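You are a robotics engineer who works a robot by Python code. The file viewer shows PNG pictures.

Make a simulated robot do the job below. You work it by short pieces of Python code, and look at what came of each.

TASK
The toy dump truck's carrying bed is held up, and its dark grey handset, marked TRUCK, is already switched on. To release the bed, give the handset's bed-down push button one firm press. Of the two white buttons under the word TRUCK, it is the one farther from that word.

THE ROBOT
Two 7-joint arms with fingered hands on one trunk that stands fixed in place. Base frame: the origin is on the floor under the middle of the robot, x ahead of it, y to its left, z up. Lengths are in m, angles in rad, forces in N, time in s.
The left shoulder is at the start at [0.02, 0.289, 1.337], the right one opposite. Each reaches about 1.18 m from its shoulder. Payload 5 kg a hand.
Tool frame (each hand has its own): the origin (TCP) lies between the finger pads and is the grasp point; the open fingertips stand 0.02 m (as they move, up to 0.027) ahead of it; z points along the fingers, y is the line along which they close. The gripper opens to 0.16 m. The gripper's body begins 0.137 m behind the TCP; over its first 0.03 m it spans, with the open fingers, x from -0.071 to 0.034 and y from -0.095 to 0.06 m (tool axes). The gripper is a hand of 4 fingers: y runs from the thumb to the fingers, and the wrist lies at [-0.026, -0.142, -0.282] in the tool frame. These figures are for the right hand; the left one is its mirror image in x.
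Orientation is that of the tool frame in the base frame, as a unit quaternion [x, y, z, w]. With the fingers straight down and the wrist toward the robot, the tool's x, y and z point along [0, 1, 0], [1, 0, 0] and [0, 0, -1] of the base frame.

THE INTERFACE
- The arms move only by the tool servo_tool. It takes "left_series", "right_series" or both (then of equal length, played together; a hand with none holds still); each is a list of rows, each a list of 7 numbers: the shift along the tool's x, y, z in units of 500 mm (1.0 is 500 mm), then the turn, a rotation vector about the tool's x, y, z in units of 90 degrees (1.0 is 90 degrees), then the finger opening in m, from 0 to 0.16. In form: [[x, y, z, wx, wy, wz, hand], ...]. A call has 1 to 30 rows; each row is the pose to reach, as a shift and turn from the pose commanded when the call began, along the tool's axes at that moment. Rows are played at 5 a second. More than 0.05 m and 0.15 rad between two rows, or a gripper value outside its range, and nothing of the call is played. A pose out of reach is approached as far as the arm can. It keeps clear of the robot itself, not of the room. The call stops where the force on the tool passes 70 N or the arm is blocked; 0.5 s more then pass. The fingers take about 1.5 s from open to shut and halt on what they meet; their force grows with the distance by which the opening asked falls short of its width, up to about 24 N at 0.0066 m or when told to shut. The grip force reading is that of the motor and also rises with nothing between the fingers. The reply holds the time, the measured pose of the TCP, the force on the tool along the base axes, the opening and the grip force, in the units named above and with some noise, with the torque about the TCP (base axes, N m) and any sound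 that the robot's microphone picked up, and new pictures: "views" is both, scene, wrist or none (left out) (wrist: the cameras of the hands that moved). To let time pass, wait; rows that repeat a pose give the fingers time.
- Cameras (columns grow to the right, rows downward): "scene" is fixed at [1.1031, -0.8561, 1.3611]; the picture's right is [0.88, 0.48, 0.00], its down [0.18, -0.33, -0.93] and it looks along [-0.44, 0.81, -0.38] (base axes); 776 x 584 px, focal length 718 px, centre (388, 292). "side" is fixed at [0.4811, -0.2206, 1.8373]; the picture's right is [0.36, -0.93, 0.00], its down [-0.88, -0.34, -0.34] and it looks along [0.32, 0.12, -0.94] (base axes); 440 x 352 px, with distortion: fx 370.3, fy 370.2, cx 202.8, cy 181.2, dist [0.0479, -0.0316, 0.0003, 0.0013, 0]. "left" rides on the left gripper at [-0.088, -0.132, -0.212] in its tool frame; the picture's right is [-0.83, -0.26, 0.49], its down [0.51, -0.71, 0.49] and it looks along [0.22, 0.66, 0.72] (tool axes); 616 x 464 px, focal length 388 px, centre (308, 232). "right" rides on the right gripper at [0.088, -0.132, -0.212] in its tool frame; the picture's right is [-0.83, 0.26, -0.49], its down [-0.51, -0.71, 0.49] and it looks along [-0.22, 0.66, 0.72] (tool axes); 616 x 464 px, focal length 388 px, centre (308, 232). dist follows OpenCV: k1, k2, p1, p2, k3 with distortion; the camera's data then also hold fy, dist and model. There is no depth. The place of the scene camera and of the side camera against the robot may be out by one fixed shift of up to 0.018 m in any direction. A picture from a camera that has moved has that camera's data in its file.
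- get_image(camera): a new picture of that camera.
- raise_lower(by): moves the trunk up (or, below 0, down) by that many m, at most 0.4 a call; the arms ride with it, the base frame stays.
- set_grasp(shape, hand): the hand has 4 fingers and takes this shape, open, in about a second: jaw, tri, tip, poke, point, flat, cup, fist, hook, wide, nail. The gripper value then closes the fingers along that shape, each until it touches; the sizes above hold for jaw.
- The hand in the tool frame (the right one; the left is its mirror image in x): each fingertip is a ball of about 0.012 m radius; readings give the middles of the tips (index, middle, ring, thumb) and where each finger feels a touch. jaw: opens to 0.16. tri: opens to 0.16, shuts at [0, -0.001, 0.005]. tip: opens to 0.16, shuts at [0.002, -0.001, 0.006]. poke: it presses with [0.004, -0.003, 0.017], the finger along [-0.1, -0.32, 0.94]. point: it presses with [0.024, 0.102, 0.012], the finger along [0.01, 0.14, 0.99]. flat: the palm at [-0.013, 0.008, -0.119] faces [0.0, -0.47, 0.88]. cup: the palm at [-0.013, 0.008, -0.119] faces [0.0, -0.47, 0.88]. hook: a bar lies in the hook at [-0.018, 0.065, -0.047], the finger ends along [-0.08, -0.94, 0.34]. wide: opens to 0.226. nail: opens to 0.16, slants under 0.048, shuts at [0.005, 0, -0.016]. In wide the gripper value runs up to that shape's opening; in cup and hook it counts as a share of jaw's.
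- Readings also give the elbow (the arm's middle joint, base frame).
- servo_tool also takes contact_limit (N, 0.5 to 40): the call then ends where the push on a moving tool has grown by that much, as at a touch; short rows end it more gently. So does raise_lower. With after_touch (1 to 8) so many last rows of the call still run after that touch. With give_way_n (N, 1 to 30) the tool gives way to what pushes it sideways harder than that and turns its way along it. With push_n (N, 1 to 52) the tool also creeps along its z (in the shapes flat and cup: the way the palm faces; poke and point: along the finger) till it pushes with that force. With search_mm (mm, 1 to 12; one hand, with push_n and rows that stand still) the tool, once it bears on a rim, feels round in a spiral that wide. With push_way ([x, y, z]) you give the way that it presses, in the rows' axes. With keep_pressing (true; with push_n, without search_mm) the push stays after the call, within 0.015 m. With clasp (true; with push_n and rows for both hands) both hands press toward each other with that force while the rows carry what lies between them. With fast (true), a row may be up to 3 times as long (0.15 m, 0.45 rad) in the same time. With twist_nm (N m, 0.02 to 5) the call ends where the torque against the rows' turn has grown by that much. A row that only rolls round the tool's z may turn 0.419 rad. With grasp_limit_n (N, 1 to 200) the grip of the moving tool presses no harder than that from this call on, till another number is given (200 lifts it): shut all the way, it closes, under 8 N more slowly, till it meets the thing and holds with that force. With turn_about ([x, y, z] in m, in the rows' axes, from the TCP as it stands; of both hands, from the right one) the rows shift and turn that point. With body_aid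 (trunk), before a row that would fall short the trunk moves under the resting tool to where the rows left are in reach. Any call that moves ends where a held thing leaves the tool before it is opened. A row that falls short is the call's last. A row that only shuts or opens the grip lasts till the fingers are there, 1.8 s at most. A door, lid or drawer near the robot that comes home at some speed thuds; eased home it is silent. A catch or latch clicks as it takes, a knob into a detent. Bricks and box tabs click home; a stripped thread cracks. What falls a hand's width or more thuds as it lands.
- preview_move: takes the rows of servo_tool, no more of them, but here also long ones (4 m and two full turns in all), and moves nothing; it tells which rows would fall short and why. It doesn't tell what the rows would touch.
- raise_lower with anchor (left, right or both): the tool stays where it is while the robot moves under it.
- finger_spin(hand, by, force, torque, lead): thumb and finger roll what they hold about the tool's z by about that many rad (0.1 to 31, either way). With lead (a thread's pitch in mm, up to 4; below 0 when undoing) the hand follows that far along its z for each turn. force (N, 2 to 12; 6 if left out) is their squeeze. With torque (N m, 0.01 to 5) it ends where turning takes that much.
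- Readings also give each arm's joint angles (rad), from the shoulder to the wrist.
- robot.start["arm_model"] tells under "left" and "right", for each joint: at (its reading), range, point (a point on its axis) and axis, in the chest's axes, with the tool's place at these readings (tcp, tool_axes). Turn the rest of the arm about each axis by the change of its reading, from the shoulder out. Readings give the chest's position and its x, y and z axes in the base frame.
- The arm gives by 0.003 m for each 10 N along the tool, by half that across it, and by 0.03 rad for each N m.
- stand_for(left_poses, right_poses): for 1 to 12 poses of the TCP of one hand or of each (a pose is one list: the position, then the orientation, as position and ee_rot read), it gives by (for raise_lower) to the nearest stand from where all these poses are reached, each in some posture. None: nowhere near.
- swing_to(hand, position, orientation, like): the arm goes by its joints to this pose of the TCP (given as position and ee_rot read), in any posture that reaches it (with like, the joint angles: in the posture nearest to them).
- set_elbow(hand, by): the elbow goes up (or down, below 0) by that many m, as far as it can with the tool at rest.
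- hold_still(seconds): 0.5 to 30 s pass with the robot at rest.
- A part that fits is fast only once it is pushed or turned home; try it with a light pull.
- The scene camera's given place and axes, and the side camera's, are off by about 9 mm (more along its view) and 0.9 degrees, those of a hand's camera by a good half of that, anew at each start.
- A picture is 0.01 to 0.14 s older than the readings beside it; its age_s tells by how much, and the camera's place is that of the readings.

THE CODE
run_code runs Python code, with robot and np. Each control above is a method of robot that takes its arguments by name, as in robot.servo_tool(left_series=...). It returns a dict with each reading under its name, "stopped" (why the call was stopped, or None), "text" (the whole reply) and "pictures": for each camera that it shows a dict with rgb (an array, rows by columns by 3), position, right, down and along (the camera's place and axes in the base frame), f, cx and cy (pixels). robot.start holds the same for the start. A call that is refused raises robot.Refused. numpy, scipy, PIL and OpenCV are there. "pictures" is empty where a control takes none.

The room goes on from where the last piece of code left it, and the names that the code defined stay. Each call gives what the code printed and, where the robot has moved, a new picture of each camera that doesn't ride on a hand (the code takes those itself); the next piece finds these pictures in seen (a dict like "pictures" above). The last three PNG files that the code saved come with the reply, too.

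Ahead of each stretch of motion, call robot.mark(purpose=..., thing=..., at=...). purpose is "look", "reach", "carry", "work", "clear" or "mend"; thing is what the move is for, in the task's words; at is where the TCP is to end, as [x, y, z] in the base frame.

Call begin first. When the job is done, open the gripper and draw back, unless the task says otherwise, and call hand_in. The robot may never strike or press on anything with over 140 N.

Request:
begin()

```text
The code runs in /workdir/runs/start0.
clock: 0.0
left_position: [0.7407, 0.1519, 1.1905]
left_ee_rot: [0.707, 0.707, 0.0, -0.002]
left_contact_force: [0.0, 0.2, 1.1]
left_ft_torque: [-0.01, -0.03, -0.03]
left_finger_gap: 0.1597
left_finger_force: 0.1
left_shape: jaw
left_fingertips: [[-0.0115, 0.0908, 0.0046], [0.0196, 0.0923, 0.0063], [0.0478, 0.0932, 0.0001], [-0.0004, -0.0932, 0.0033]]
left_joint angles: [2.676, -0.328, -0.047, 1.78, 0.7, -0.291, -0.401]
left_elbow: [0.2421, 0.1486, 1.7025]
right_position: [0.5386, -0.4384, 1.1432]
right_ee_rot: [0.708, 0.706, -0.001, -0.001]
right_contact_force: [-0.9, -1.0, 0.1]
right_ft_torque: [0.02, 0.01, -0.03]
right_finger_gap: 0.1596
right_finger_force: 0.2
right_shape: jaw
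right_fingertips: [[0.011, 0.0914, 0.0054], [-0.019, 0.0922, 0.006], [-0.0479, 0.0934, -0.0004], [-0.0001, -0.0918, 0.0028]]
right_joint angles: [2.978, 0.328, -0.318, 2.302, -0.546, 0.03, 0.093]
right_elbow: [0.122, -0.4425, 1.747]
trunk travel left (down, up): [-0.339, 0.351]
chest position: [0.0079, -0.0039, 1.3371]
chest axes: [[1.0, 0.0, -0.0063], [0.0, 1.0, 0.0022], [0.0063, -0.0022, 1.0]]
at 0 s; pictures: scene, side
```

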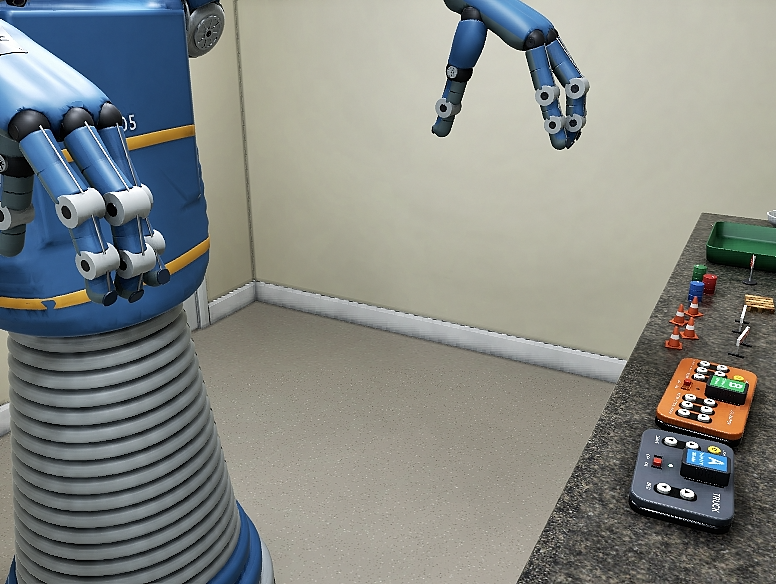

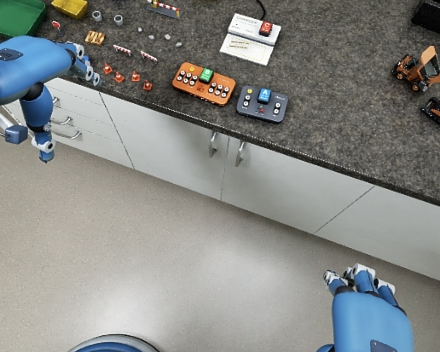

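```python
from PIL import Image
import cv2
print(robot.start.keys())
P={}
for c in ['scene','side','left','right']:
    r=robot.get_image(camera=c)
    p=r['pictures'][c]; P[c]=p
    print(c,{k:v for k,v in p.items() if k!='rgb'})
def crop(p,box,s,name):
    im=Image.fromarray(p['rgb']).crop(box); im=im.resize((im.width*s,im.height*s),Image.BICUBIC); im.save(name)
crop(P['scene'],(610,340,776,550),5,'a.png')
crop(P['side'],(160,0,320,140),6,'b.png')
Image.fromarray(np.hstack([P['left']['rgb'],P['right']['rgb']])).save('c.png')
```

```text
dict_keys(['stopped', 'text', 'clock', 'left_position', 'left_ee_rot', 'left_contact_force', 'left_ft_torque', 'left_finger_gap', 'left_finger_force', 'left_shape', 'left_fingertips', 'left_joint angles', 'left_elbow', 'right_position', 'right_ee_rot', 'right_contact_force', 'right_ft_torque', 'right_finger_gap', 'right_finger_force', 'right_shape', 'right_fingertips', 'right_joint angles', 'right_elbow', 'trunk travel left (down, up)', 'chest position', 'chest axes', 'pictures', 'arm_model'])
scene {'position': array([ 1.1031, -0.8561,  1.3611]), 'right': array([0.8789, 0.477 , 0.    ]), 'down': array([ 0.1801, -0.3318, -0.926 ]), 'along': array([-0.4417,  0.8139, -0.3775]), 'f': 718.3, 'cx': 388.0, 'cy': 292.0, 'age_s': 0.031}
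side {'position': array([ 0.4811, -0.2206,  1.8373]), 'right': array([ 0.3578, -0.9338,  0.    ]), 'down': array([-0.8776, -0.3363, -0.3416]), 'along': array([ 0.319 ,  0.1222, -0.9398]), 'f': 370.3, 'cx': 202.8, 'cy': 181.2, 'fy': 370.2, 'dist': array([ 0.0479, -0.0316,  0.0003,  0.0013,  0.    ]), 'model': 'radial', 'age_s': 0.024}
left {'position': array([0.6096, 0.0636, 1.4039]), 'right': array([-0.2593, -0.8341, -0.487 ]), 'down': array([-0.7093,  0.5066, -0.49  ]), 'along': array([ 0.6554,  0.2184, -0.7231]), 'f': 388.0, 'cx': 308.0, 'cy': 232.0, 'age_s': 0.045}
right {'position': array([ 0.4059, -0.3512,  1.3554]), 'right': array([ 0.2578, -0.8341,  0.4877]), 'down': array([-0.7106, -0.5057, -0.4892]), 'along': array([ 0.6546, -0.2203, -0.7231]), 'f': 388.0, 'cx': 308.0, 'cy': 232.0, 'age_s': 0.041}
at 0 s; pictures: a.png, b.png, c.png
```

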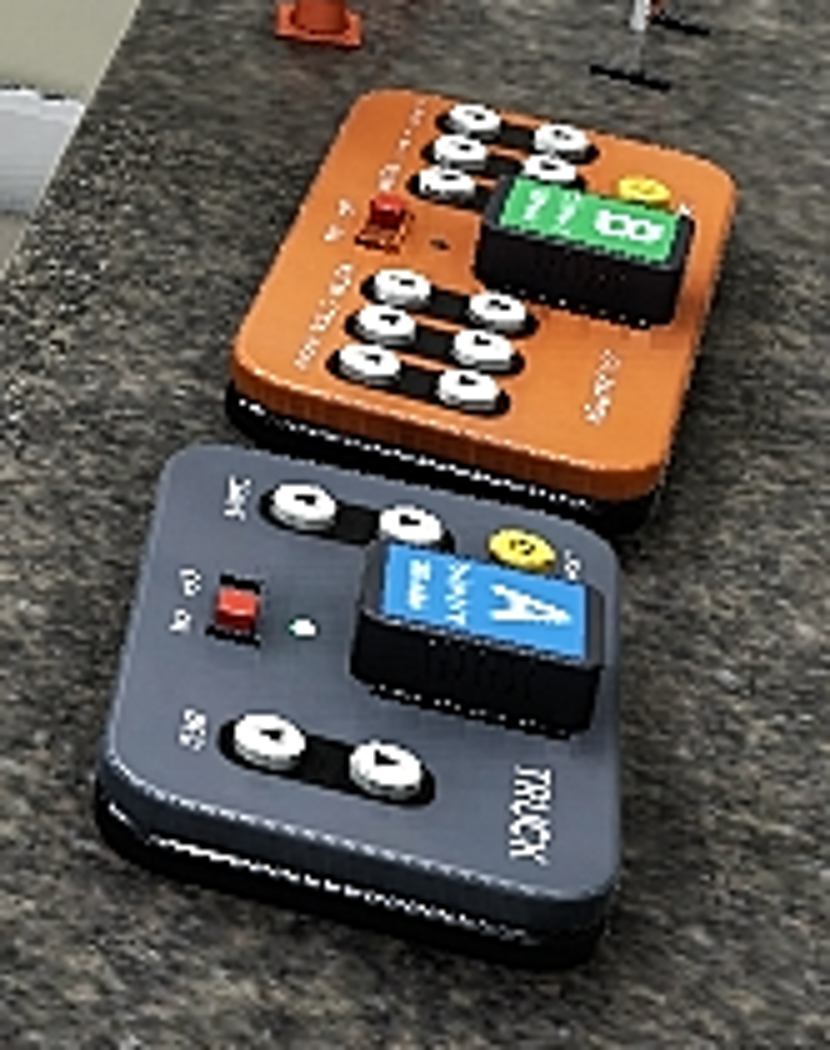

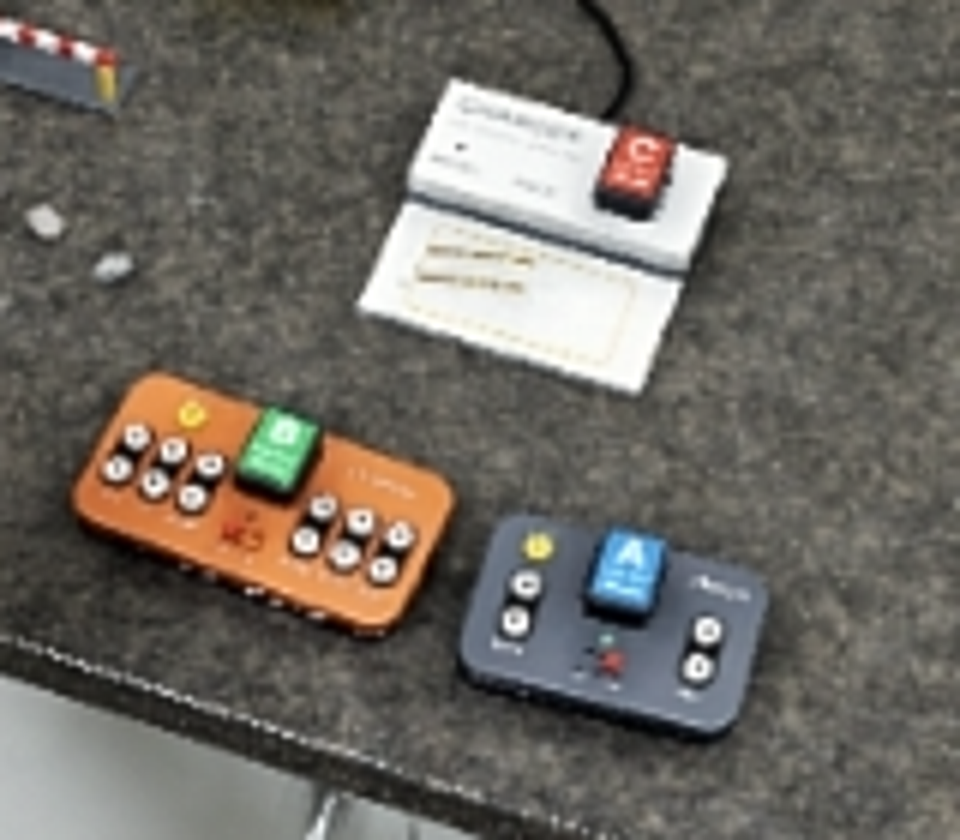

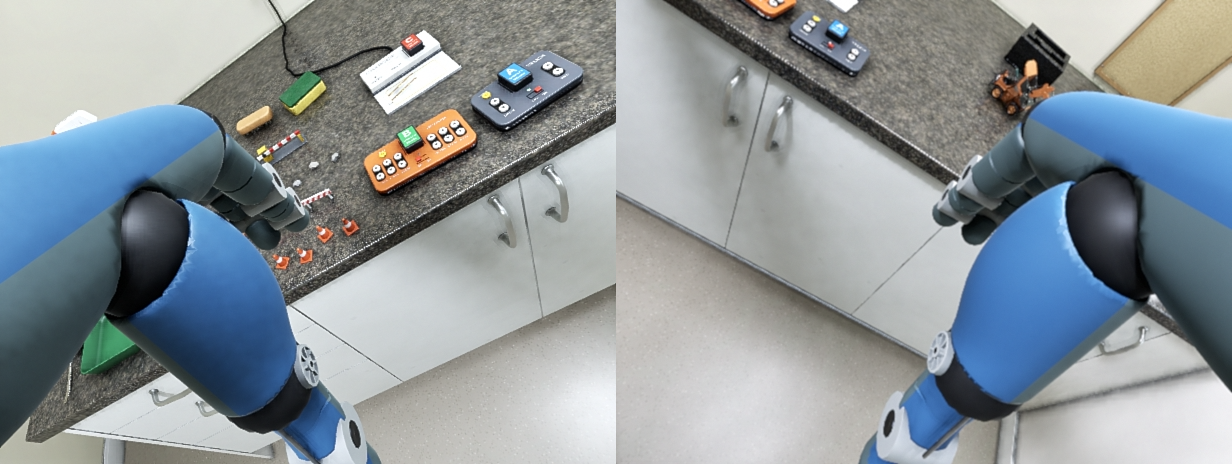

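```python
crop(P['left'],(460,35,600,145),7,'a.png')
crop(P['right'],(160,0,270,90),8,'b.png')
crop(P['side'],(340,0,440,150),6,'c.png')
print(robot.start['arm_model'])
```

```text
{'left': {'at': [2.67507, -0.32812, -0.048, 1.78024, 0.69953, -0.29147, -0.40143], 'range': [[-1.15192, 2.96706], [-0.40143, 2.56563], [-2.56563, 2.56563], [0.03491, 2.51327], [-2.86234, 2.86234], [-2.00713, 2.00713], [-3.00197, 3.00197]], 'point': [[0.0116, 0.2112, 0.0005], [0.0116, 0.2921, 0.0004], [0.068, 0.2491, 0.1142], [0.2308, 0.1503, 0.3651], [0.3565, 0.1543, 0.3119], [0.5796, 0.1852, 0.1443], [0.6132, 0.1851, 0.1007]], 'axis': [[0.0, -1.0, 0.0022], [-0.896, 0.001, 0.4441], [-0.4204, 0.3204, -0.8489], [0.1001, 0.9462, 0.3076], [-0.7946, -0.11, 0.597], [0.3089, -0.9199, 0.2417], [-0.6109, 0.0028, 0.7917]], 'slides': [False, False, False, False, False, False, False], 'tcp': [0.7252, 0.1578, -0.1359], 'tool_axes': [[0.0004, 1.0, -0.0032], [0.9999, -0.0004, 0.0114], [0.0114, -0.0032, -0.9999]]}, 'right': {'at': [2.97736, 0.32865, -0.31852, 2.30244, -0.54594, 0.03019, 0.09198], 'range': [[-1.15192, 2.96706], [-0.40143, 2.56563], [-2.56563, 2.56563], [0.03491, 2.51327], [-2.86234, 2.86234], [-2.00713, 2.00713], [-3.00197, 3.00197]], 'point': [[0.0116, -0.2052, 0.0015], [0.0116, -0.2861, 0.0016], [0.0315, -0.3291, 0.1271], [0.1101, -0.4398, 0.4114], [0.2128, -0.4558, 0.3227], [0.3774, -0.4577, 0.0954], [0.411, -0.4579, 0.0519]], 'axis': [[0.0, -1.0, 0.0022], [0.9876, -0.0004, -0.1573], [0.1489, -0.3207, 0.9354], [0.3574, 0.8994, 0.2515], [0.5866, -0.0067, -0.8098], [0.0718, -0.9956, 0.0602], [0.6107, -0.0038, -0.7919]], 'slides': [False, False, False, False, False, False, False], 'tcp': [0.523, -0.4326, -0.185], 'tool_axes': [[0.001, 1.0, -0.0041], [0.9999, -0.0009, 0.0112], [0.0112, -0.0041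, -0.9999]]}}
at 0 s; pictures: a.png, b.png, c.png
```

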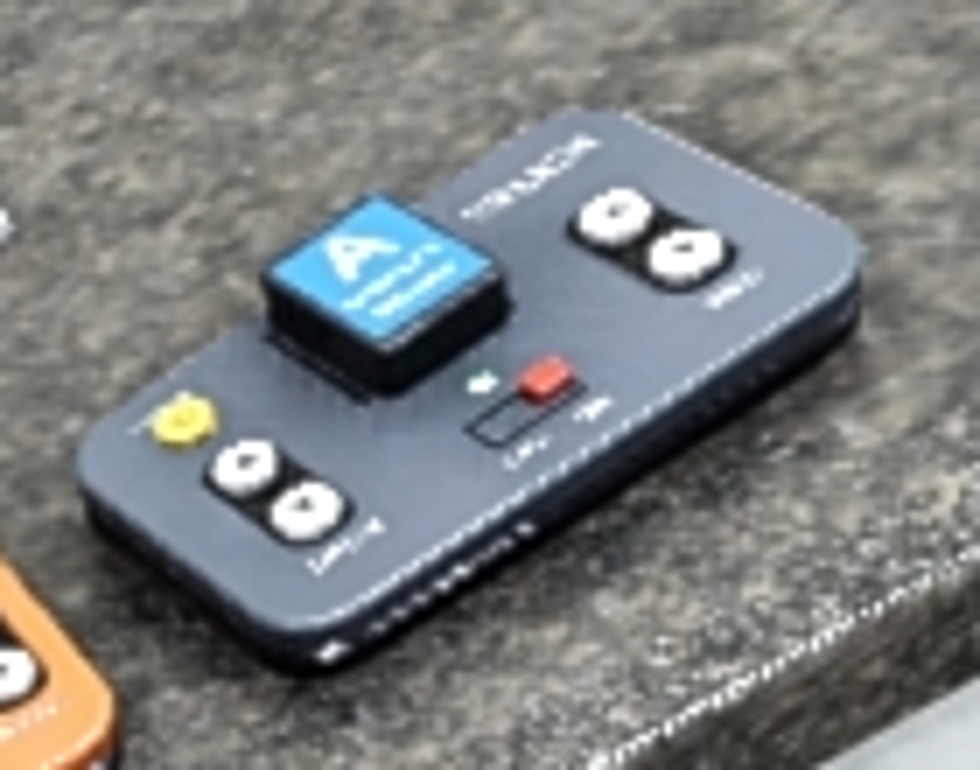

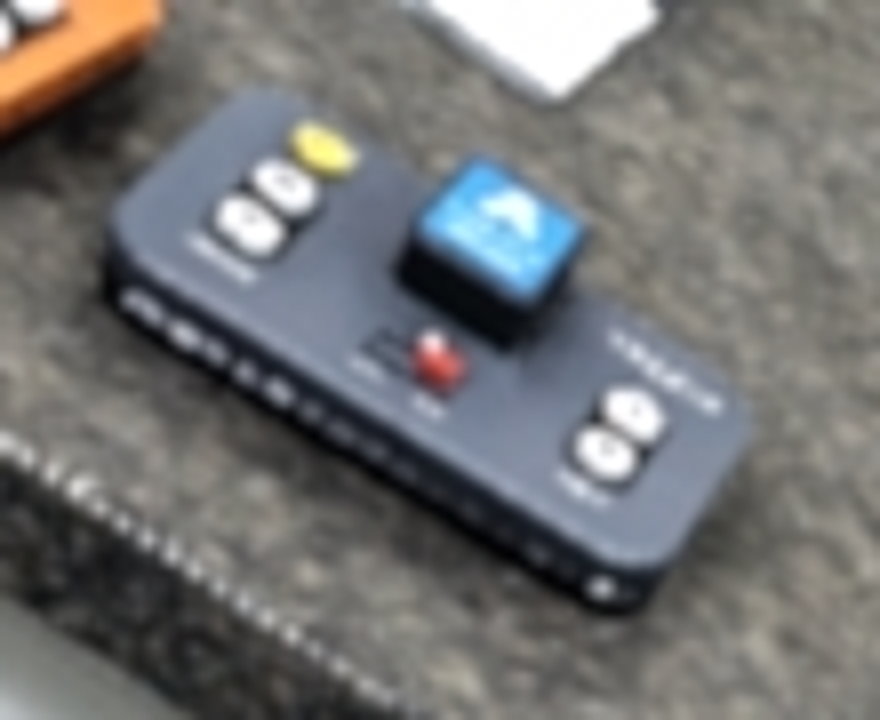

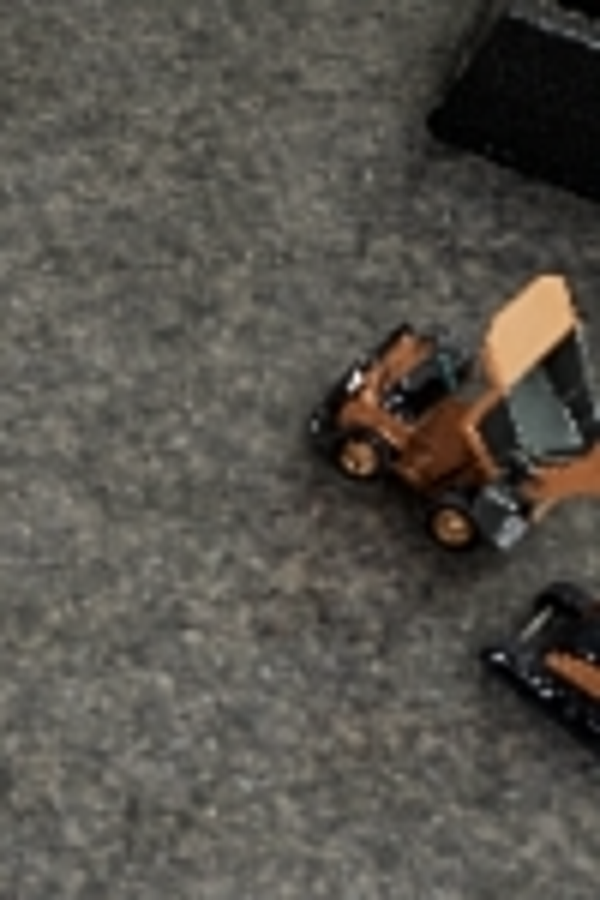

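```python
from scipy.spatial.transform import Rotation as Rot
def ray(p,uv):
    u,v=uv
    if 'dist' in p:
        K=np.array([[p['f'],0,p['cx']],[0,p['fy'],p['cy']],[0,0,1]])
        x,y=cv2.undistortPoints(np.array([[[u,v]]],float),K,np.array(p['dist'])).ravel()
    else:
        x=(u-p['cx'])/p['f']; y=(v-p['cy'])/p['f']
    d=np.array(p['along'])+x*np.array(p['right'])+y*np.array(p['down'])
    return np.array(p['position']),d/np.linalg.norm(d)
def proj(p,X):
    d=np.array(X)-p['position']; z=d@p['along']; x=d@p['right']/z; y=d@p['down']/z
    if 'dist' in p:
        k=p['dist']; r2=x*x+y*y; s=1+k[0]*r2+k[1]*r2*r2
        x,y=x*s+2*k[2]*x*y+k[3]*(r2+2*x*x), y*s+k[2]*(r2+2*y*y)+2*k[3]*x*y
    return np.array([p['cx']+p['f']*x,p['cy']+p.get('fy',p['f'])*y])
def tri(rays):
    A=np.zeros((3,3));b=np.zeros(3)
    for o,d in rays:
        M=np.eye(3)-np.outer(d,d);A+=M;b+=M@o
    X=np.linalg.solve(A,b)
    return X,[np.round(np.linalg.norm(np.cross(X-o,d))*1000,1) for o,d in rays]
off={'scene':((610,340),5),'side':((160,0),6),'left':((460,35),7),'right':((160,0),8)}
F={'down':{'scene':(270,738),'side':(697,666),'left':(686,250),'right':(606,452)},
   'up':{'scene':(386,765),'side':(707,630),'left':(615,211),'right':(633,410)},
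   'dback':{'scene':(303,503),'side':(515,620),'left':(305,507),'right':(248,222)},
   'dfwd':{'scene':(410,522),'side':(525,584),'left':(245,463),'right':(285,183)},
   'horn':{'scene':(521,547),'side':(538,546),'left':(184,417),'right':(324,148)},
   'bat':{'scene':(487,600),'side':(628,567),'left':(382,268),'right':(498,226)}}
UV={n:{c:np.array(off[c][0])+np.array(uv)/off[c][1] for c,uv in f.items()} for n,f in F.items()}
for n in UV:
    for cs in [['scene','side','left','right'],['left','right'],['scene','side']]:
        X,e=tri([ray(P[c],UV[n][c]) for c in cs]); print(n,cs,X.round(4),e)
```

```text
down ['scene', 'side', 'left', 'right'] [ 1.0608 -0.2311  0.9302] [np.float64(5.2), np.float64(12.5), np.float64(8.7), np.float64(7.1)]
down ['left', 'right'] [ 1.0517 -0.2354  0.9387] [np.float64(3.9), np.float64(3.9)]
down ['scene', 'side'] [ 1.0643 -0.2189  0.9185] [np.float64(0.2), np.float64(0.2)]
up ['scene', 'side', 'left', 'right'] [ 1.0811 -0.2296  0.9304] [np.float64(5.4), np.float64(12.5), np.float64(8.8), np.float64(7.0)]
up ['left', 'right'] [ 1.0714 -0.2338  0.9393] [np.float64(3.8), np.float64(3.8)]
up ['scene', 'side'] [ 1.0851 -0.2174  0.9185] [np.float64(0.6), np.float64(0.6)]
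dback ['scene', 'side', 'left', 'right'] [ 1.0546 -0.1435  0.9298] [np.float64(4.8), np.float64(12.0), np.float64(7.9), np.float64(7.3)]
dback ['left', 'right'] [ 1.0464 -0.1486  0.9383] [np.float64(4.0), np.float64(4.0)]
dback ['scene', 'side'] [ 1.0574 -0.131   0.9187] [np.float64(0.1), np.float64(0.1)]
dfwd ['scene', 'side', 'left', 'right'] [ 1.0751 -0.1419  0.9304] [np.float64(4.9), np.float64(12.5), np.float64(8.2), np.float64(7.5)]
dfwd ['left', 'right'] [ 1.0665 -0.1473  0.9389] [np.float64(4.1), np.float64(4.1)]
dfwd ['scene', 'side'] [ 1.0783 -0.1289  0.919 ] [np.float64(0.7), np.float64(0.7)]
horn ['scene', 'side', 'left', 'right'] [ 1.0968 -0.141   0.9306] [np.float64(4.6), np.float64(12.5), np.float64(7.8), np.float64(7.3)]
horn ['left', 'right'] [ 1.0888 -0.1464  0.9383] [np.float64(3.9), np.float64(3.9)]
horn ['scene', 'side'] [ 1.1002 -0.128   0.9194] [np.float64(0.7), np.float64(0.7)]
bat ['scene', 'side', 'left', 'right'] [ 1.0919 -0.1849  0.9431] [np.float64(5.4), np.float64(12.1), np.float64(9.0), np.float64(6.6)]
bat ['left', 'right'] [ 1.0813 -0.1896  0.952 ] [np.float64(3.8), np.float64(3.8)]
bat ['scene', 'side'] [ 1.096  -0.1725  0.9321] [np.float64(1.0), np.float64(1.0)]
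at 0 s; pictures: none, as the robot has not moved
```

```python
st=robot.start
def pose(r): return np.array(r['right_position']),Rot.from_quat(r['right_ee_rot'])
p0,R0=pose(st)
tipT=np.array([0.004,-0.003,0.017]); fT=np.array([-0.1,-0.32,0.94]); fT/=np.linalg.norm(fT)
Rd=Rot.from_matrix(np.array([[0,1,0],[1,0,0],[0,0,-1]]).T)
def align(a,b):
    ax=np.cross(a,b); return Rot.from_rotvec(ax/np.linalg.norm(ax)*np.arctan2(np.linalg.norm(ax),a@b))
Rv=align(Rd.apply(fT),np.array([0,0,-1.]))*Rd
def row(pc,Rc,p,R,g):
    return list(Rc.inv().apply(p-pc)/0.5)+list((Rc.inv()*R).as_rotvec()/(np.pi/2))+[g]
B=np.array([1.056,-0.231,0.93])
for yaw in [0,10,20]:
    R=Rot.from_euler('z',yaw,degrees=True)*Rv
    rows=[row(p0,R0,B+[0,0,h]-R.apply(tipT),R,0.0) for h in [0.1,0.04,0,-0.015]]
    print(yaw,robot.preview_move(right_series=rows)['text'])
    print(robot.stand_for(right_poses=[list(B+[0,0,h]-R.apply(tipT))+list(R.as_quat()) for h in [0.1,-0.015]]))
```

```text
0 every row is in reach
right fingertips at the last pose, as now bent (base frame): [[1.139, -0.224, 0.959], [1.14, -0.254, 0.955], [1.14, -0.283, 0.958], [0.964, -0.232, 0.9]]
{'stopped': None, 'text': 'by: -0.1', 'by': -0.1, 'pictures': {}}
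10 every row is in reach
right fingertips at the last pose, as now bent (base frame): [[1.137, -0.209, 0.959], [1.144, -0.238, 0.955], [1.148, -0.267, 0.958], [0.966, -0.248, 0.9]]
{'stopped': None, 'text': 'by: None', 'by': None, 'pictures': {}}
20 every row is in reach
right fingertips at the last pose, as now bent (base frame): [[1.132, -0.195, 0.959], [1.144, -0.222, 0.955], [1.154, -0.25, 0.958], [0.971, -0.263, 0.9]]
{'stopped': None, 'text': 'by: None', 'by': None, 'pictures': {}}
at 0 s; pictures: scene, side
```

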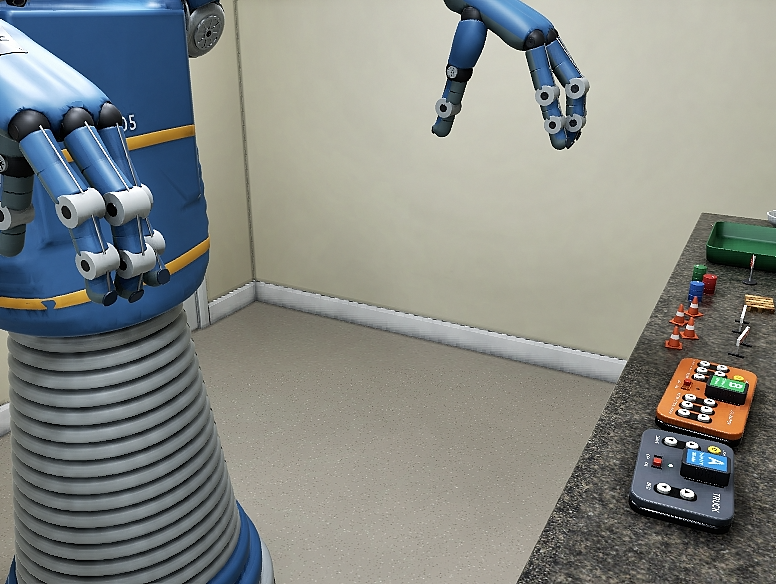

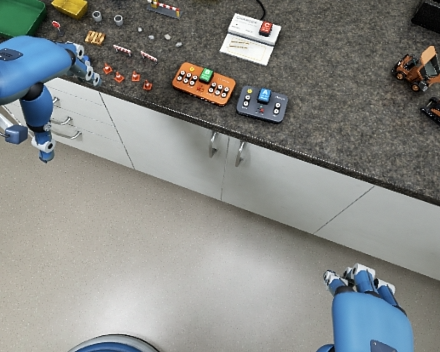

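```python
hover=B+[0,0,0.07]-Rv.apply(tipT)
robot.mark(purpose="reach",thing="bed-down push button of the TRUCK handset",at=[float(x) for x in hover])
r=robot.set_grasp(shape='poke',hand='right')
print(r['text'])
q=robot.get_image(camera='right')['pictures']['right']
Image.fromarray(q['rgb']).resize((1232,928),Image.BICUBIC).save('a.png')
```

```text
clock: 1.6
left_position: [0.7394, 0.1531, 1.191]
left_ee_rot: [0.707, 0.707, 0.0, -0.002]
left_contact_force: [0.0, -0.5, 0.3]
left_ft_torque: [-0.02, -0.01, 0.0]
left_finger_gap: 0.1597
left_finger_force: 0.0
left_shape: jaw
left_fingertips: [[-0.0115, 0.0908, 0.0046], [0.0196, 0.0923, 0.0063], [0.0478, 0.0932, 0.0001], [-0.0004, -0.0932, 0.0033]]
left_joint angles: [2.676, -0.33, -0.049, 1.78, 0.7, -0.293, -0.401]
left_elbow: [0.2416, 0.1464, 1.7006]
right_position: [0.5366, -0.4372, 1.1425]
right_ee_rot: [0.708, 0.706, -0.002, -0.002]
right_contact_force: [-0.5, 1.1, -0.2]
right_ft_torque: [0.0, -0.04, 0.01]
right_finger_gap: 0.0003
right_finger_force: 0.1
right_shape: poke
right_fingertips: [[0.0033, 0.0143, 0.0086], [-0.0157, -0.0055, -0.0661], [-0.045, -0.0112, -0.082], [0.0679, 0.0557, -0.0472]]
right_joint angles: [2.979, 0.326, -0.318, 2.302, -0.545, 0.024, 0.094]
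right_elbow: [0.1223, -0.4429, 1.7451]
trunk travel left (down, up): [-0.339, 0.351]
chest position: [0.0075, -0.0038, 1.3371]
chest axes: [[1.0, 0.0, -0.0061], [0.0, 1.0, 0.0022], [0.0061, -0.0022, 1.0]]
at 2 s; pictures: scene, side, a.png
```

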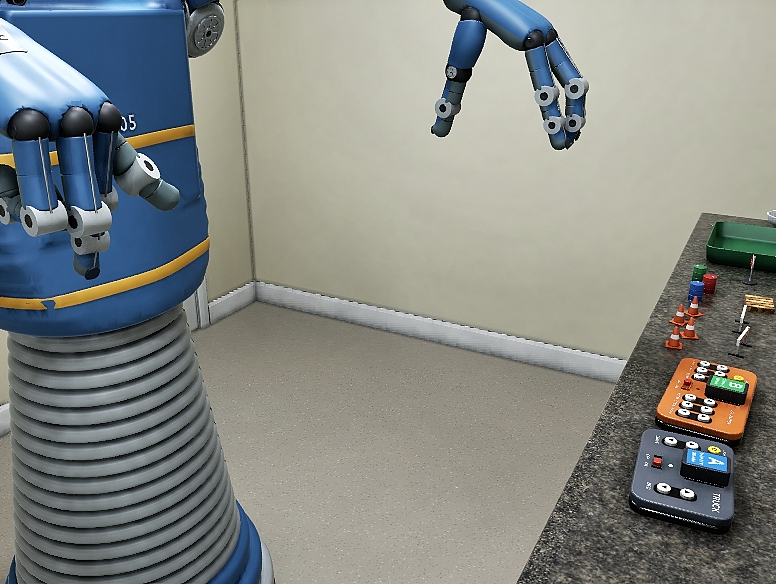

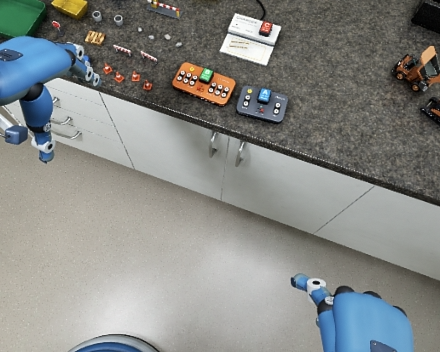

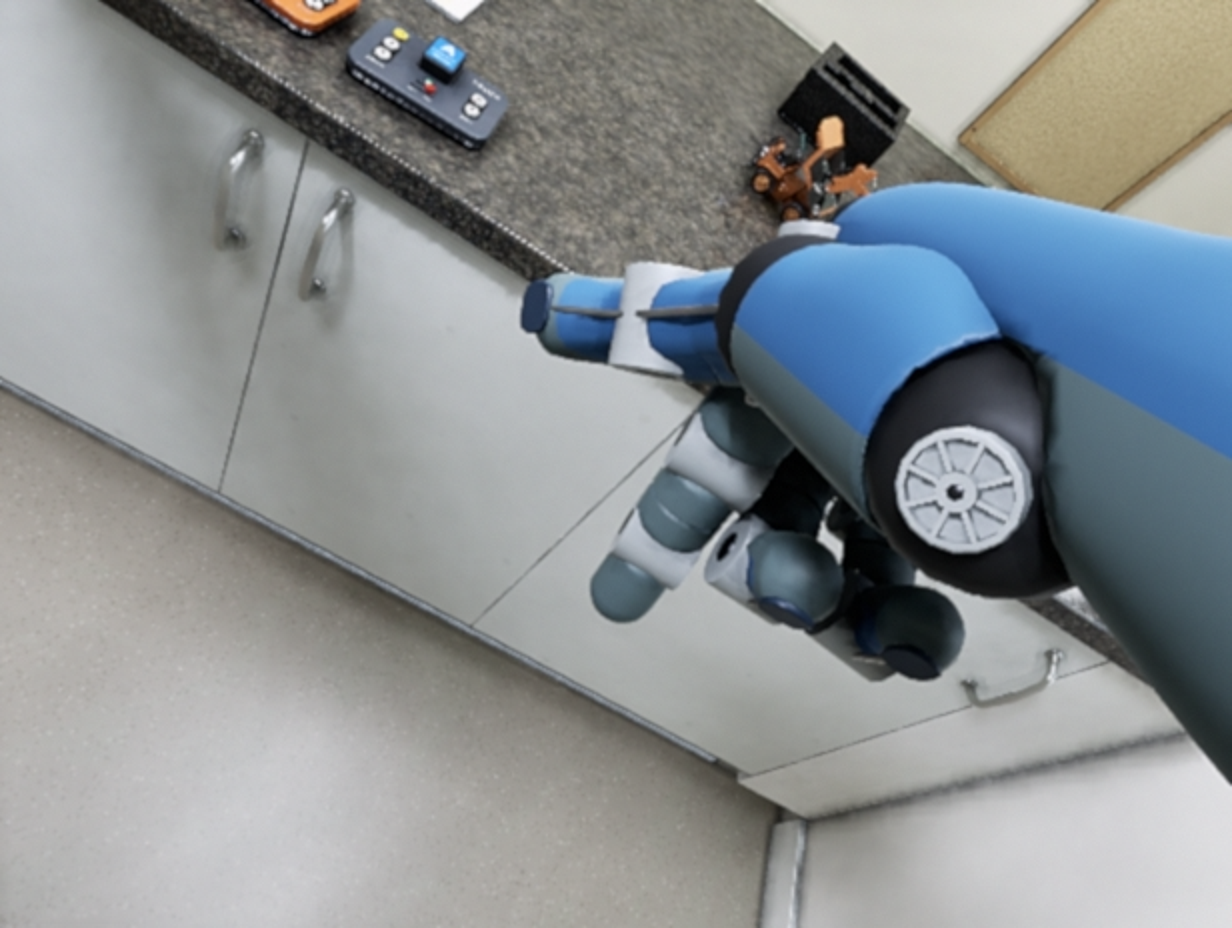

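```python
g=robot.get_image(camera='right'); print(g.keys()); print(g['text'])
q=g['pictures']['right']
pc,Rc=pose(r)
tips=np.array(r['right_fingertips'])
im=cv2.resize(q['rgb'],None,fx=2,fy=2,interpolation=cv2.INTER_CUBIC)
for t in list(tips)+[tipT]:
    X=pc+Rc.apply(t); uv=proj(q,X); z=(X-q['position'])@q['along']; print(t,uv,0.012*388/z)
    cv2.circle(im,tuple(int(round(a*2)) for a in uv),int(2*0.012*388/z) if t is not tipT else 3,(255,0,0),1)
Image.fromarray(im).save('a.png')
s=robot.get_image(camera='scene')['pictures']['scene']
im=cv2.resize(s['rgb'][80:320,0:240],None,fx=4,fy=4,interpolation=cv2.INTER_CUBIC)
for t in list(tips)+[tipT]:
    X=pc+Rc.apply(t); uv=proj(s,X); z=(X-s['position'])@s['along']; print(t,uv)
    cv2.circle(im,tuple(int(round(a*4)) for a in uv-[0,80]),int(4*0.012*718/z) if t is not tipT else 3,(255,0,0),1)
Image.fromarray(im).save('b.png')
```

```text
dict_keys(['stopped', 'text', 'taken', 'pictures'])
taken
[0.0033 0.0143 0.0086] [309.23833397 298.34853729] 16.91850622744257
[-0.0157 -0.0055 -0.0661] [395.5892307  294.01793137] 21.92200854171462
[-0.045  -0.0112 -0.082 ] [457.95371692 317.77507573] 22.876175385675975
[ 0.0679  0.0557 -0.0472] [284.24032872 165.65434316] 18.768432967351792
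[ 0.004 -0.003  0.017] [296.10875293 322.74971357] 17.260444675066413
[0.0033 0.0143 0.0086] [ 85.03434845 260.98913462]
[-0.0157 -0.0055 -0.0661] [ 38.99356103 184.45599196]
[-0.045  -0.0112 -0.082 ] [  1.07088103 172.51630085]
[ 0.0679  0.0557 -0.0472] [161.50416087 193.23155848]
[ 0.004 -0.003  0.017] [ 74.46319921 266.03252511]
at 2 s; pictures: a.png, b.png
```

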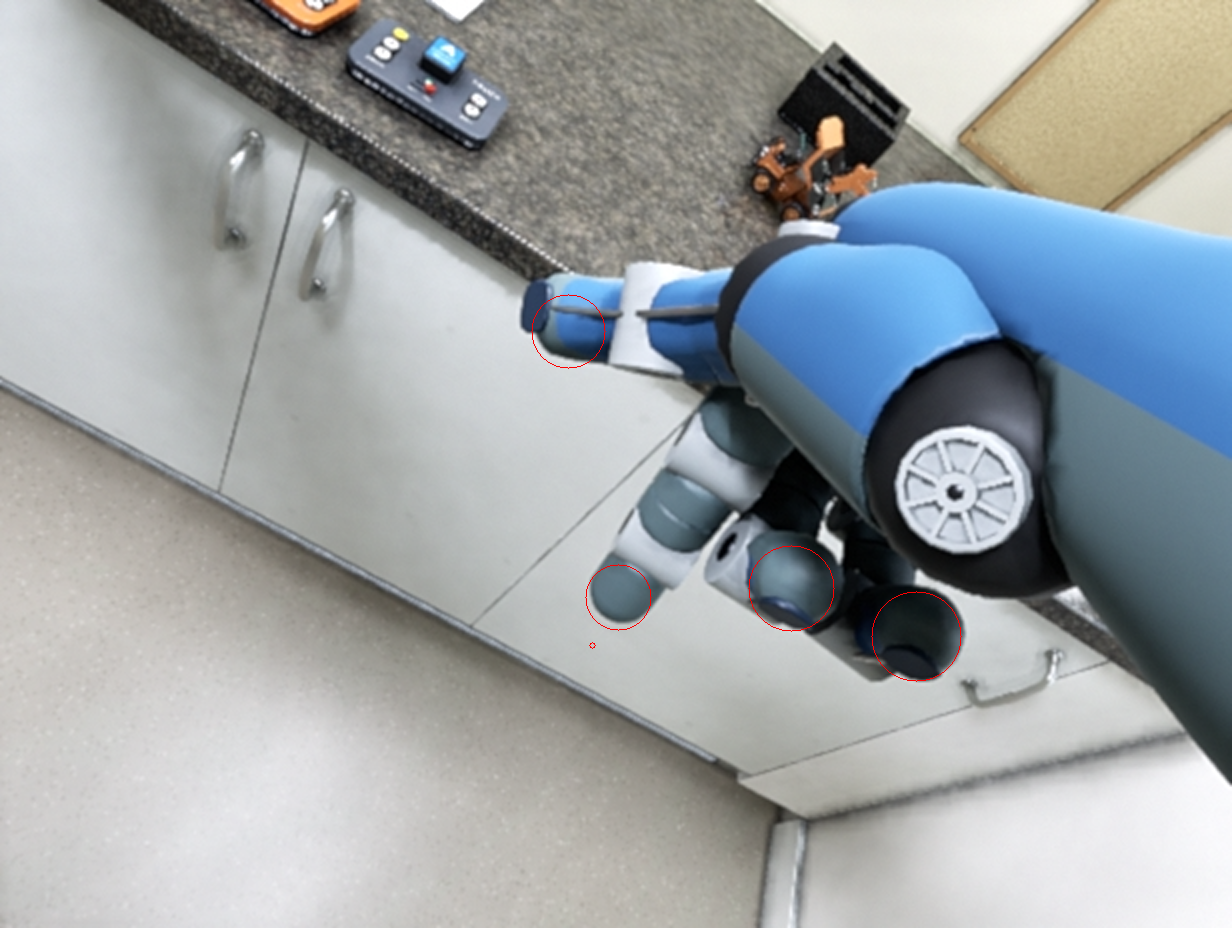

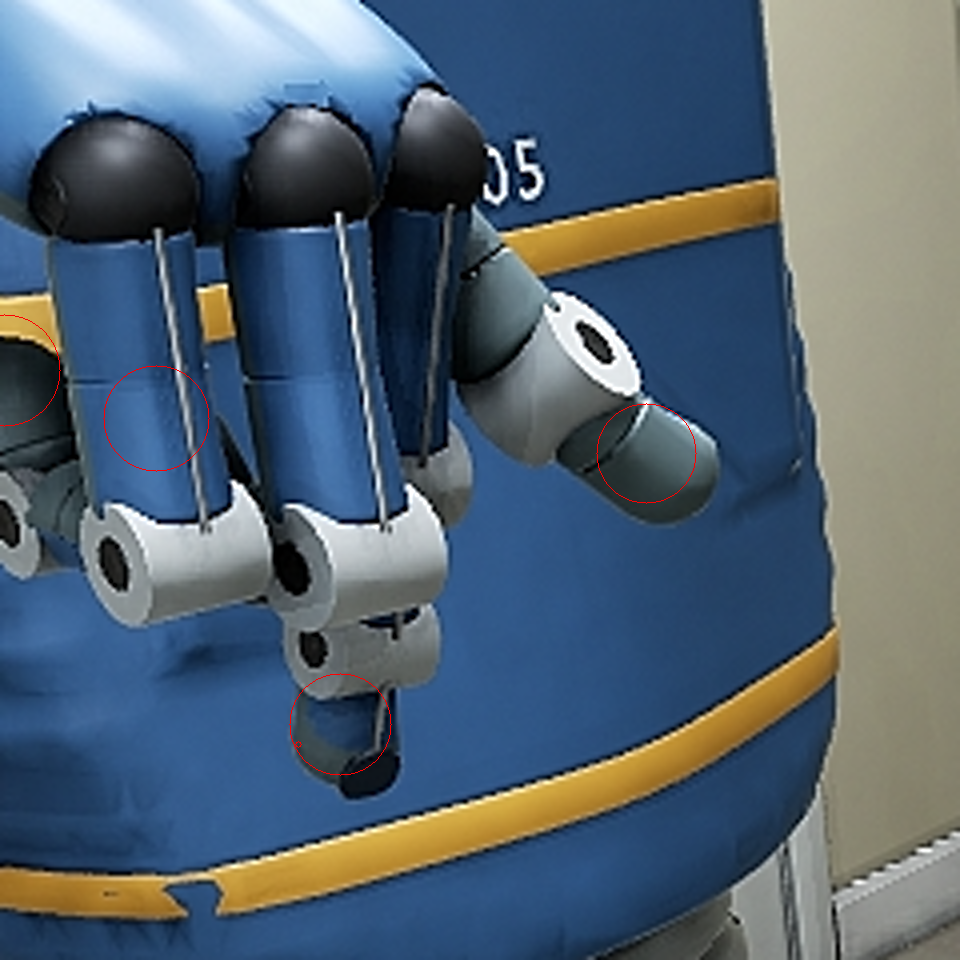

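```python
cT=np.array(r['right_fingertips'][0])
def path(pc,Rc,p,R,N,g=0.0,lift=0.0):
    rv=(Rc.inv()*R).as_rotvec(); rows=[]
    for i in range(1,N+1):
        t=i/N; s=t*t*(3-2*t)
        pi=pc+(p-pc)*s+np.array([0,0,lift*4*s*(1-s)])
        rows.append([float(x) for x in row(pc,Rc,pi,Rc*Rot.from_rotvec(rv*s),g)])
    return rows
q0=q
hover=B+[0,0,0.06+0.012]-Rv.apply(cT)
rows=path(pc,Rc,hover,Rv,19,lift=0.02)
print(robot.preview_move(right_series=rows)['text'])
robot.mark(purpose="reach",thing="bed-down push button of the TRUCK handset",at=[float(x) for x in hover])
r1=robot.servo_tool(right_series=rows)
print(r1['text'],hover)
P1={c:robot.get_image(camera=c)['pictures'][c] for c in ['right','left','scene','side']}
Image.fromarray(P1['right']['rgb']).resize((1232,928),Image.BICUBIC).save('a.png')
Image.fromarray(P1['left']['rgb']).resize((1232,928),Image.BICUBIC).save('b.png')
```

```text
every row is in reach
right fingertips at the last pose, as now bent (base frame): [[1.056, -0.229, 1.005], [1.014, -0.256, 1.068], [1.003, -0.286, 1.078], [1.076, -0.171, 1.078]]
clock: 6.7
left_position: [0.7396, 0.1532, 1.1912]
left_ee_rot: [0.707, 0.707, 0.0, -0.002]
left_contact_force: [-1.0, 0.2, 0.0]
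left_ft_torque: [-0.03, -0.03, 0.0]
left_finger_gap: 0.1597
left_finger_force: 0.0
left_shape: jaw
left_fingertips: [[-0.0115, 0.0908, 0.0046], [0.0196, 0.0923, 0.0063], [0.0478, 0.0932, 0.0001], [-0.0004, -0.0932, 0.0033]]
left_joint angles: [2.686, -0.333, -0.044, 1.791, 0.7, -0.29, -0.4]
left_elbow: [0.2351, 0.1476, 1.7002]
right_position: [1.0388, -0.2331, 1.011]
right_ee_rot: [0.695, 0.698, 0.152, 0.081]
right_contact_force: [0.7, 1.1, 0.1]
right_ft_torque: [0.0, 0.03, 0.0]
right_finger_gap: 0.0003
right_finger_force: 0.1
right_shape: poke
right_fingertips: [[0.0088, -0.0156, -0.0022], [-0.0158, -0.005, -0.0739], [-0.0447, -0.0104, -0.0869], [0.0316, 0.0165, -0.0595]]
right_joint angles: [1.913, 0.047, 0.101, 0.991, -0.283, 0.065, 0.253]
right_elbow: [0.4541, -0.3074, 1.4572]
right joints allow a turn about the tool's z of: [1.047, -0.175]
trunk travel left (down, up): [-0.339, 0.351]
chest position: [0.0125, -0.0013, 1.3368]
chest axes: [[1.0, 0.0, -0.0091], [0.0, 1.0, 0.0009], [0.0091, -0.0009, 1.0]] [ 1.03975418 -0.23490807  1.00518438]
at 7 s; pictures: scene, side, a.png, b.png
```

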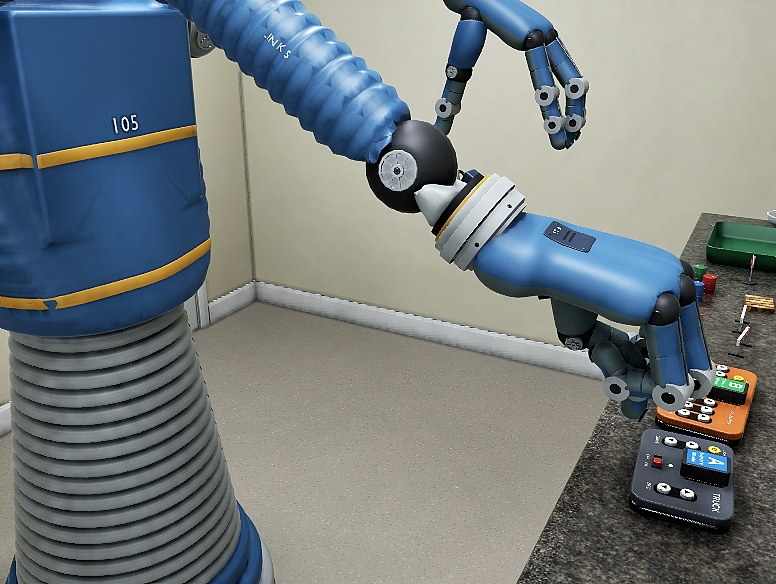

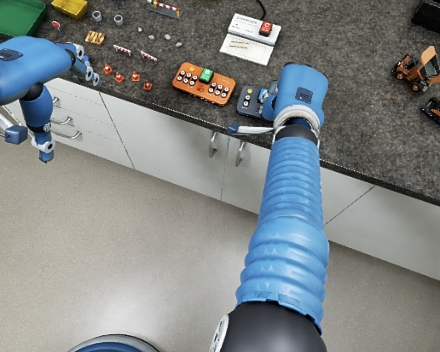

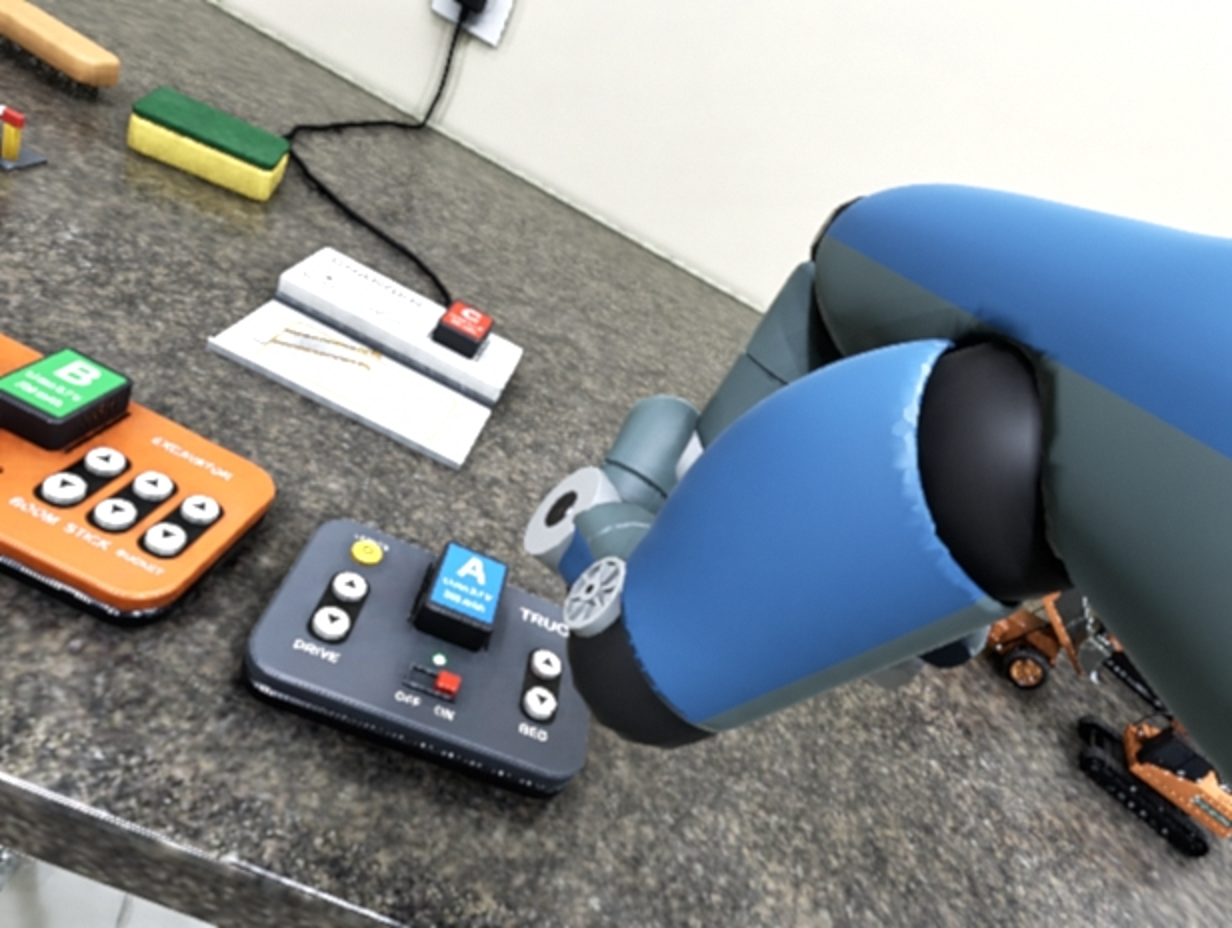

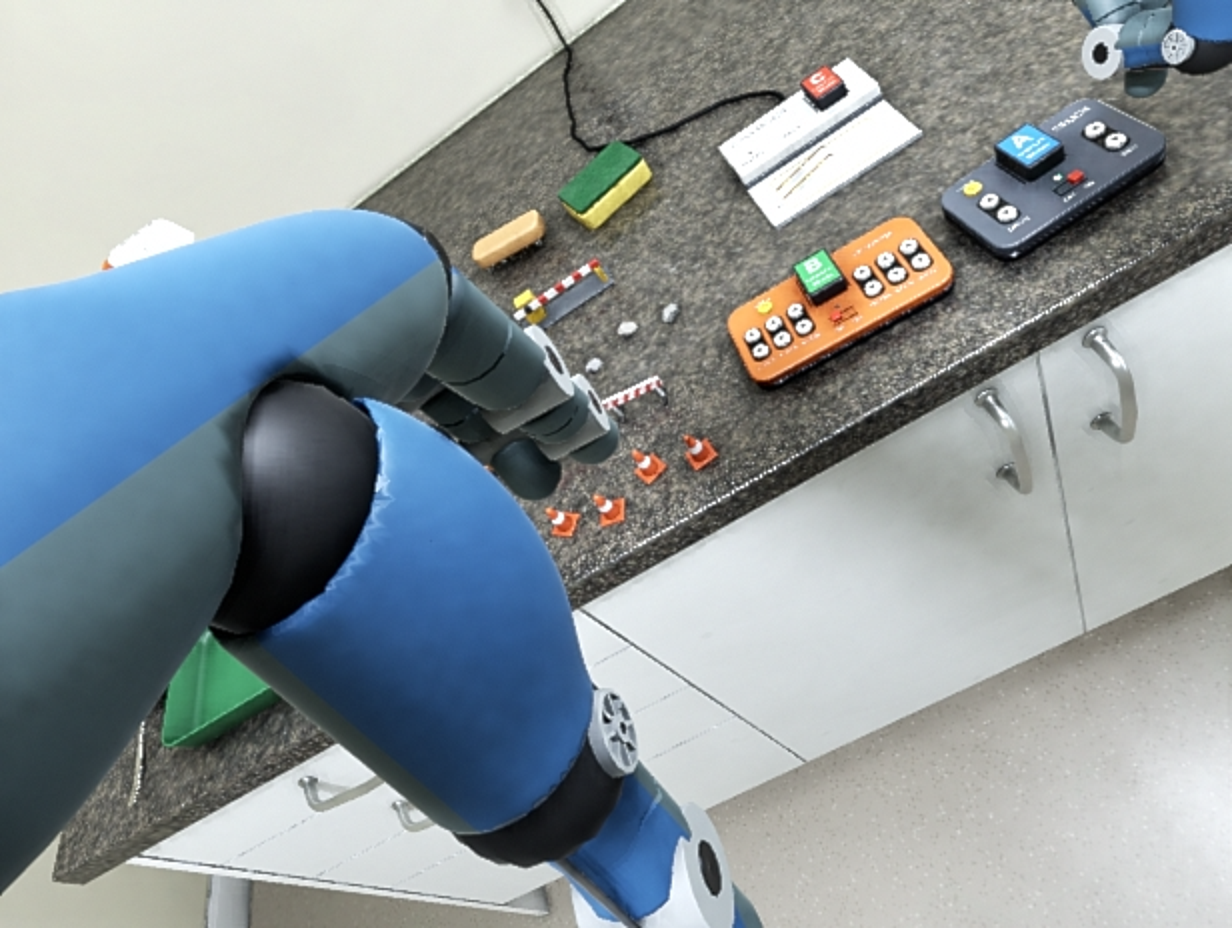

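```python
pc,Rc=pose(r1)
tips=np.array(r1['right_fingertips'])
print((pc+Rc.apply(tips)).round(4))
def ov(p,box,s,name,pts,rad=0.011):
    im=np.array(Image.fromarray(p['rgb']).crop(box).resize(((box[2]-box[0])*s,(box[3]-box[1])*s),Image.BICUBIC))
    for X in pts:
        uv=proj(p,X); z=(X-p['position'])@p['along']
        cv2.circle(im,tuple(int(round(a*s)) for a in uv-box[:2]),max(2,int(s*rad*p['f']/z)),(255,0,0),1)
    Image.fromarray(im).save(name)
ov(P1['scene'],(560,260,760,540),4,'a.png',pc+Rc.apply(tips))
ov(P1['left'],(496,0,616,110),8,'b.png',pc+Rc.apply(tips))
ov(P1['right'],(115,250,335,410),6,'c.png',pc+Rc.apply(tips))
```

```text
[[ 1.0232 -0.2244  1.0089]
 [ 1.0104 -0.2561  1.0773]
 [ 1.0017 -0.2861  1.085 ]
 [ 1.0344 -0.2078  1.0754]]
at 7 s; pictures: a.png, b.png, c.png
```

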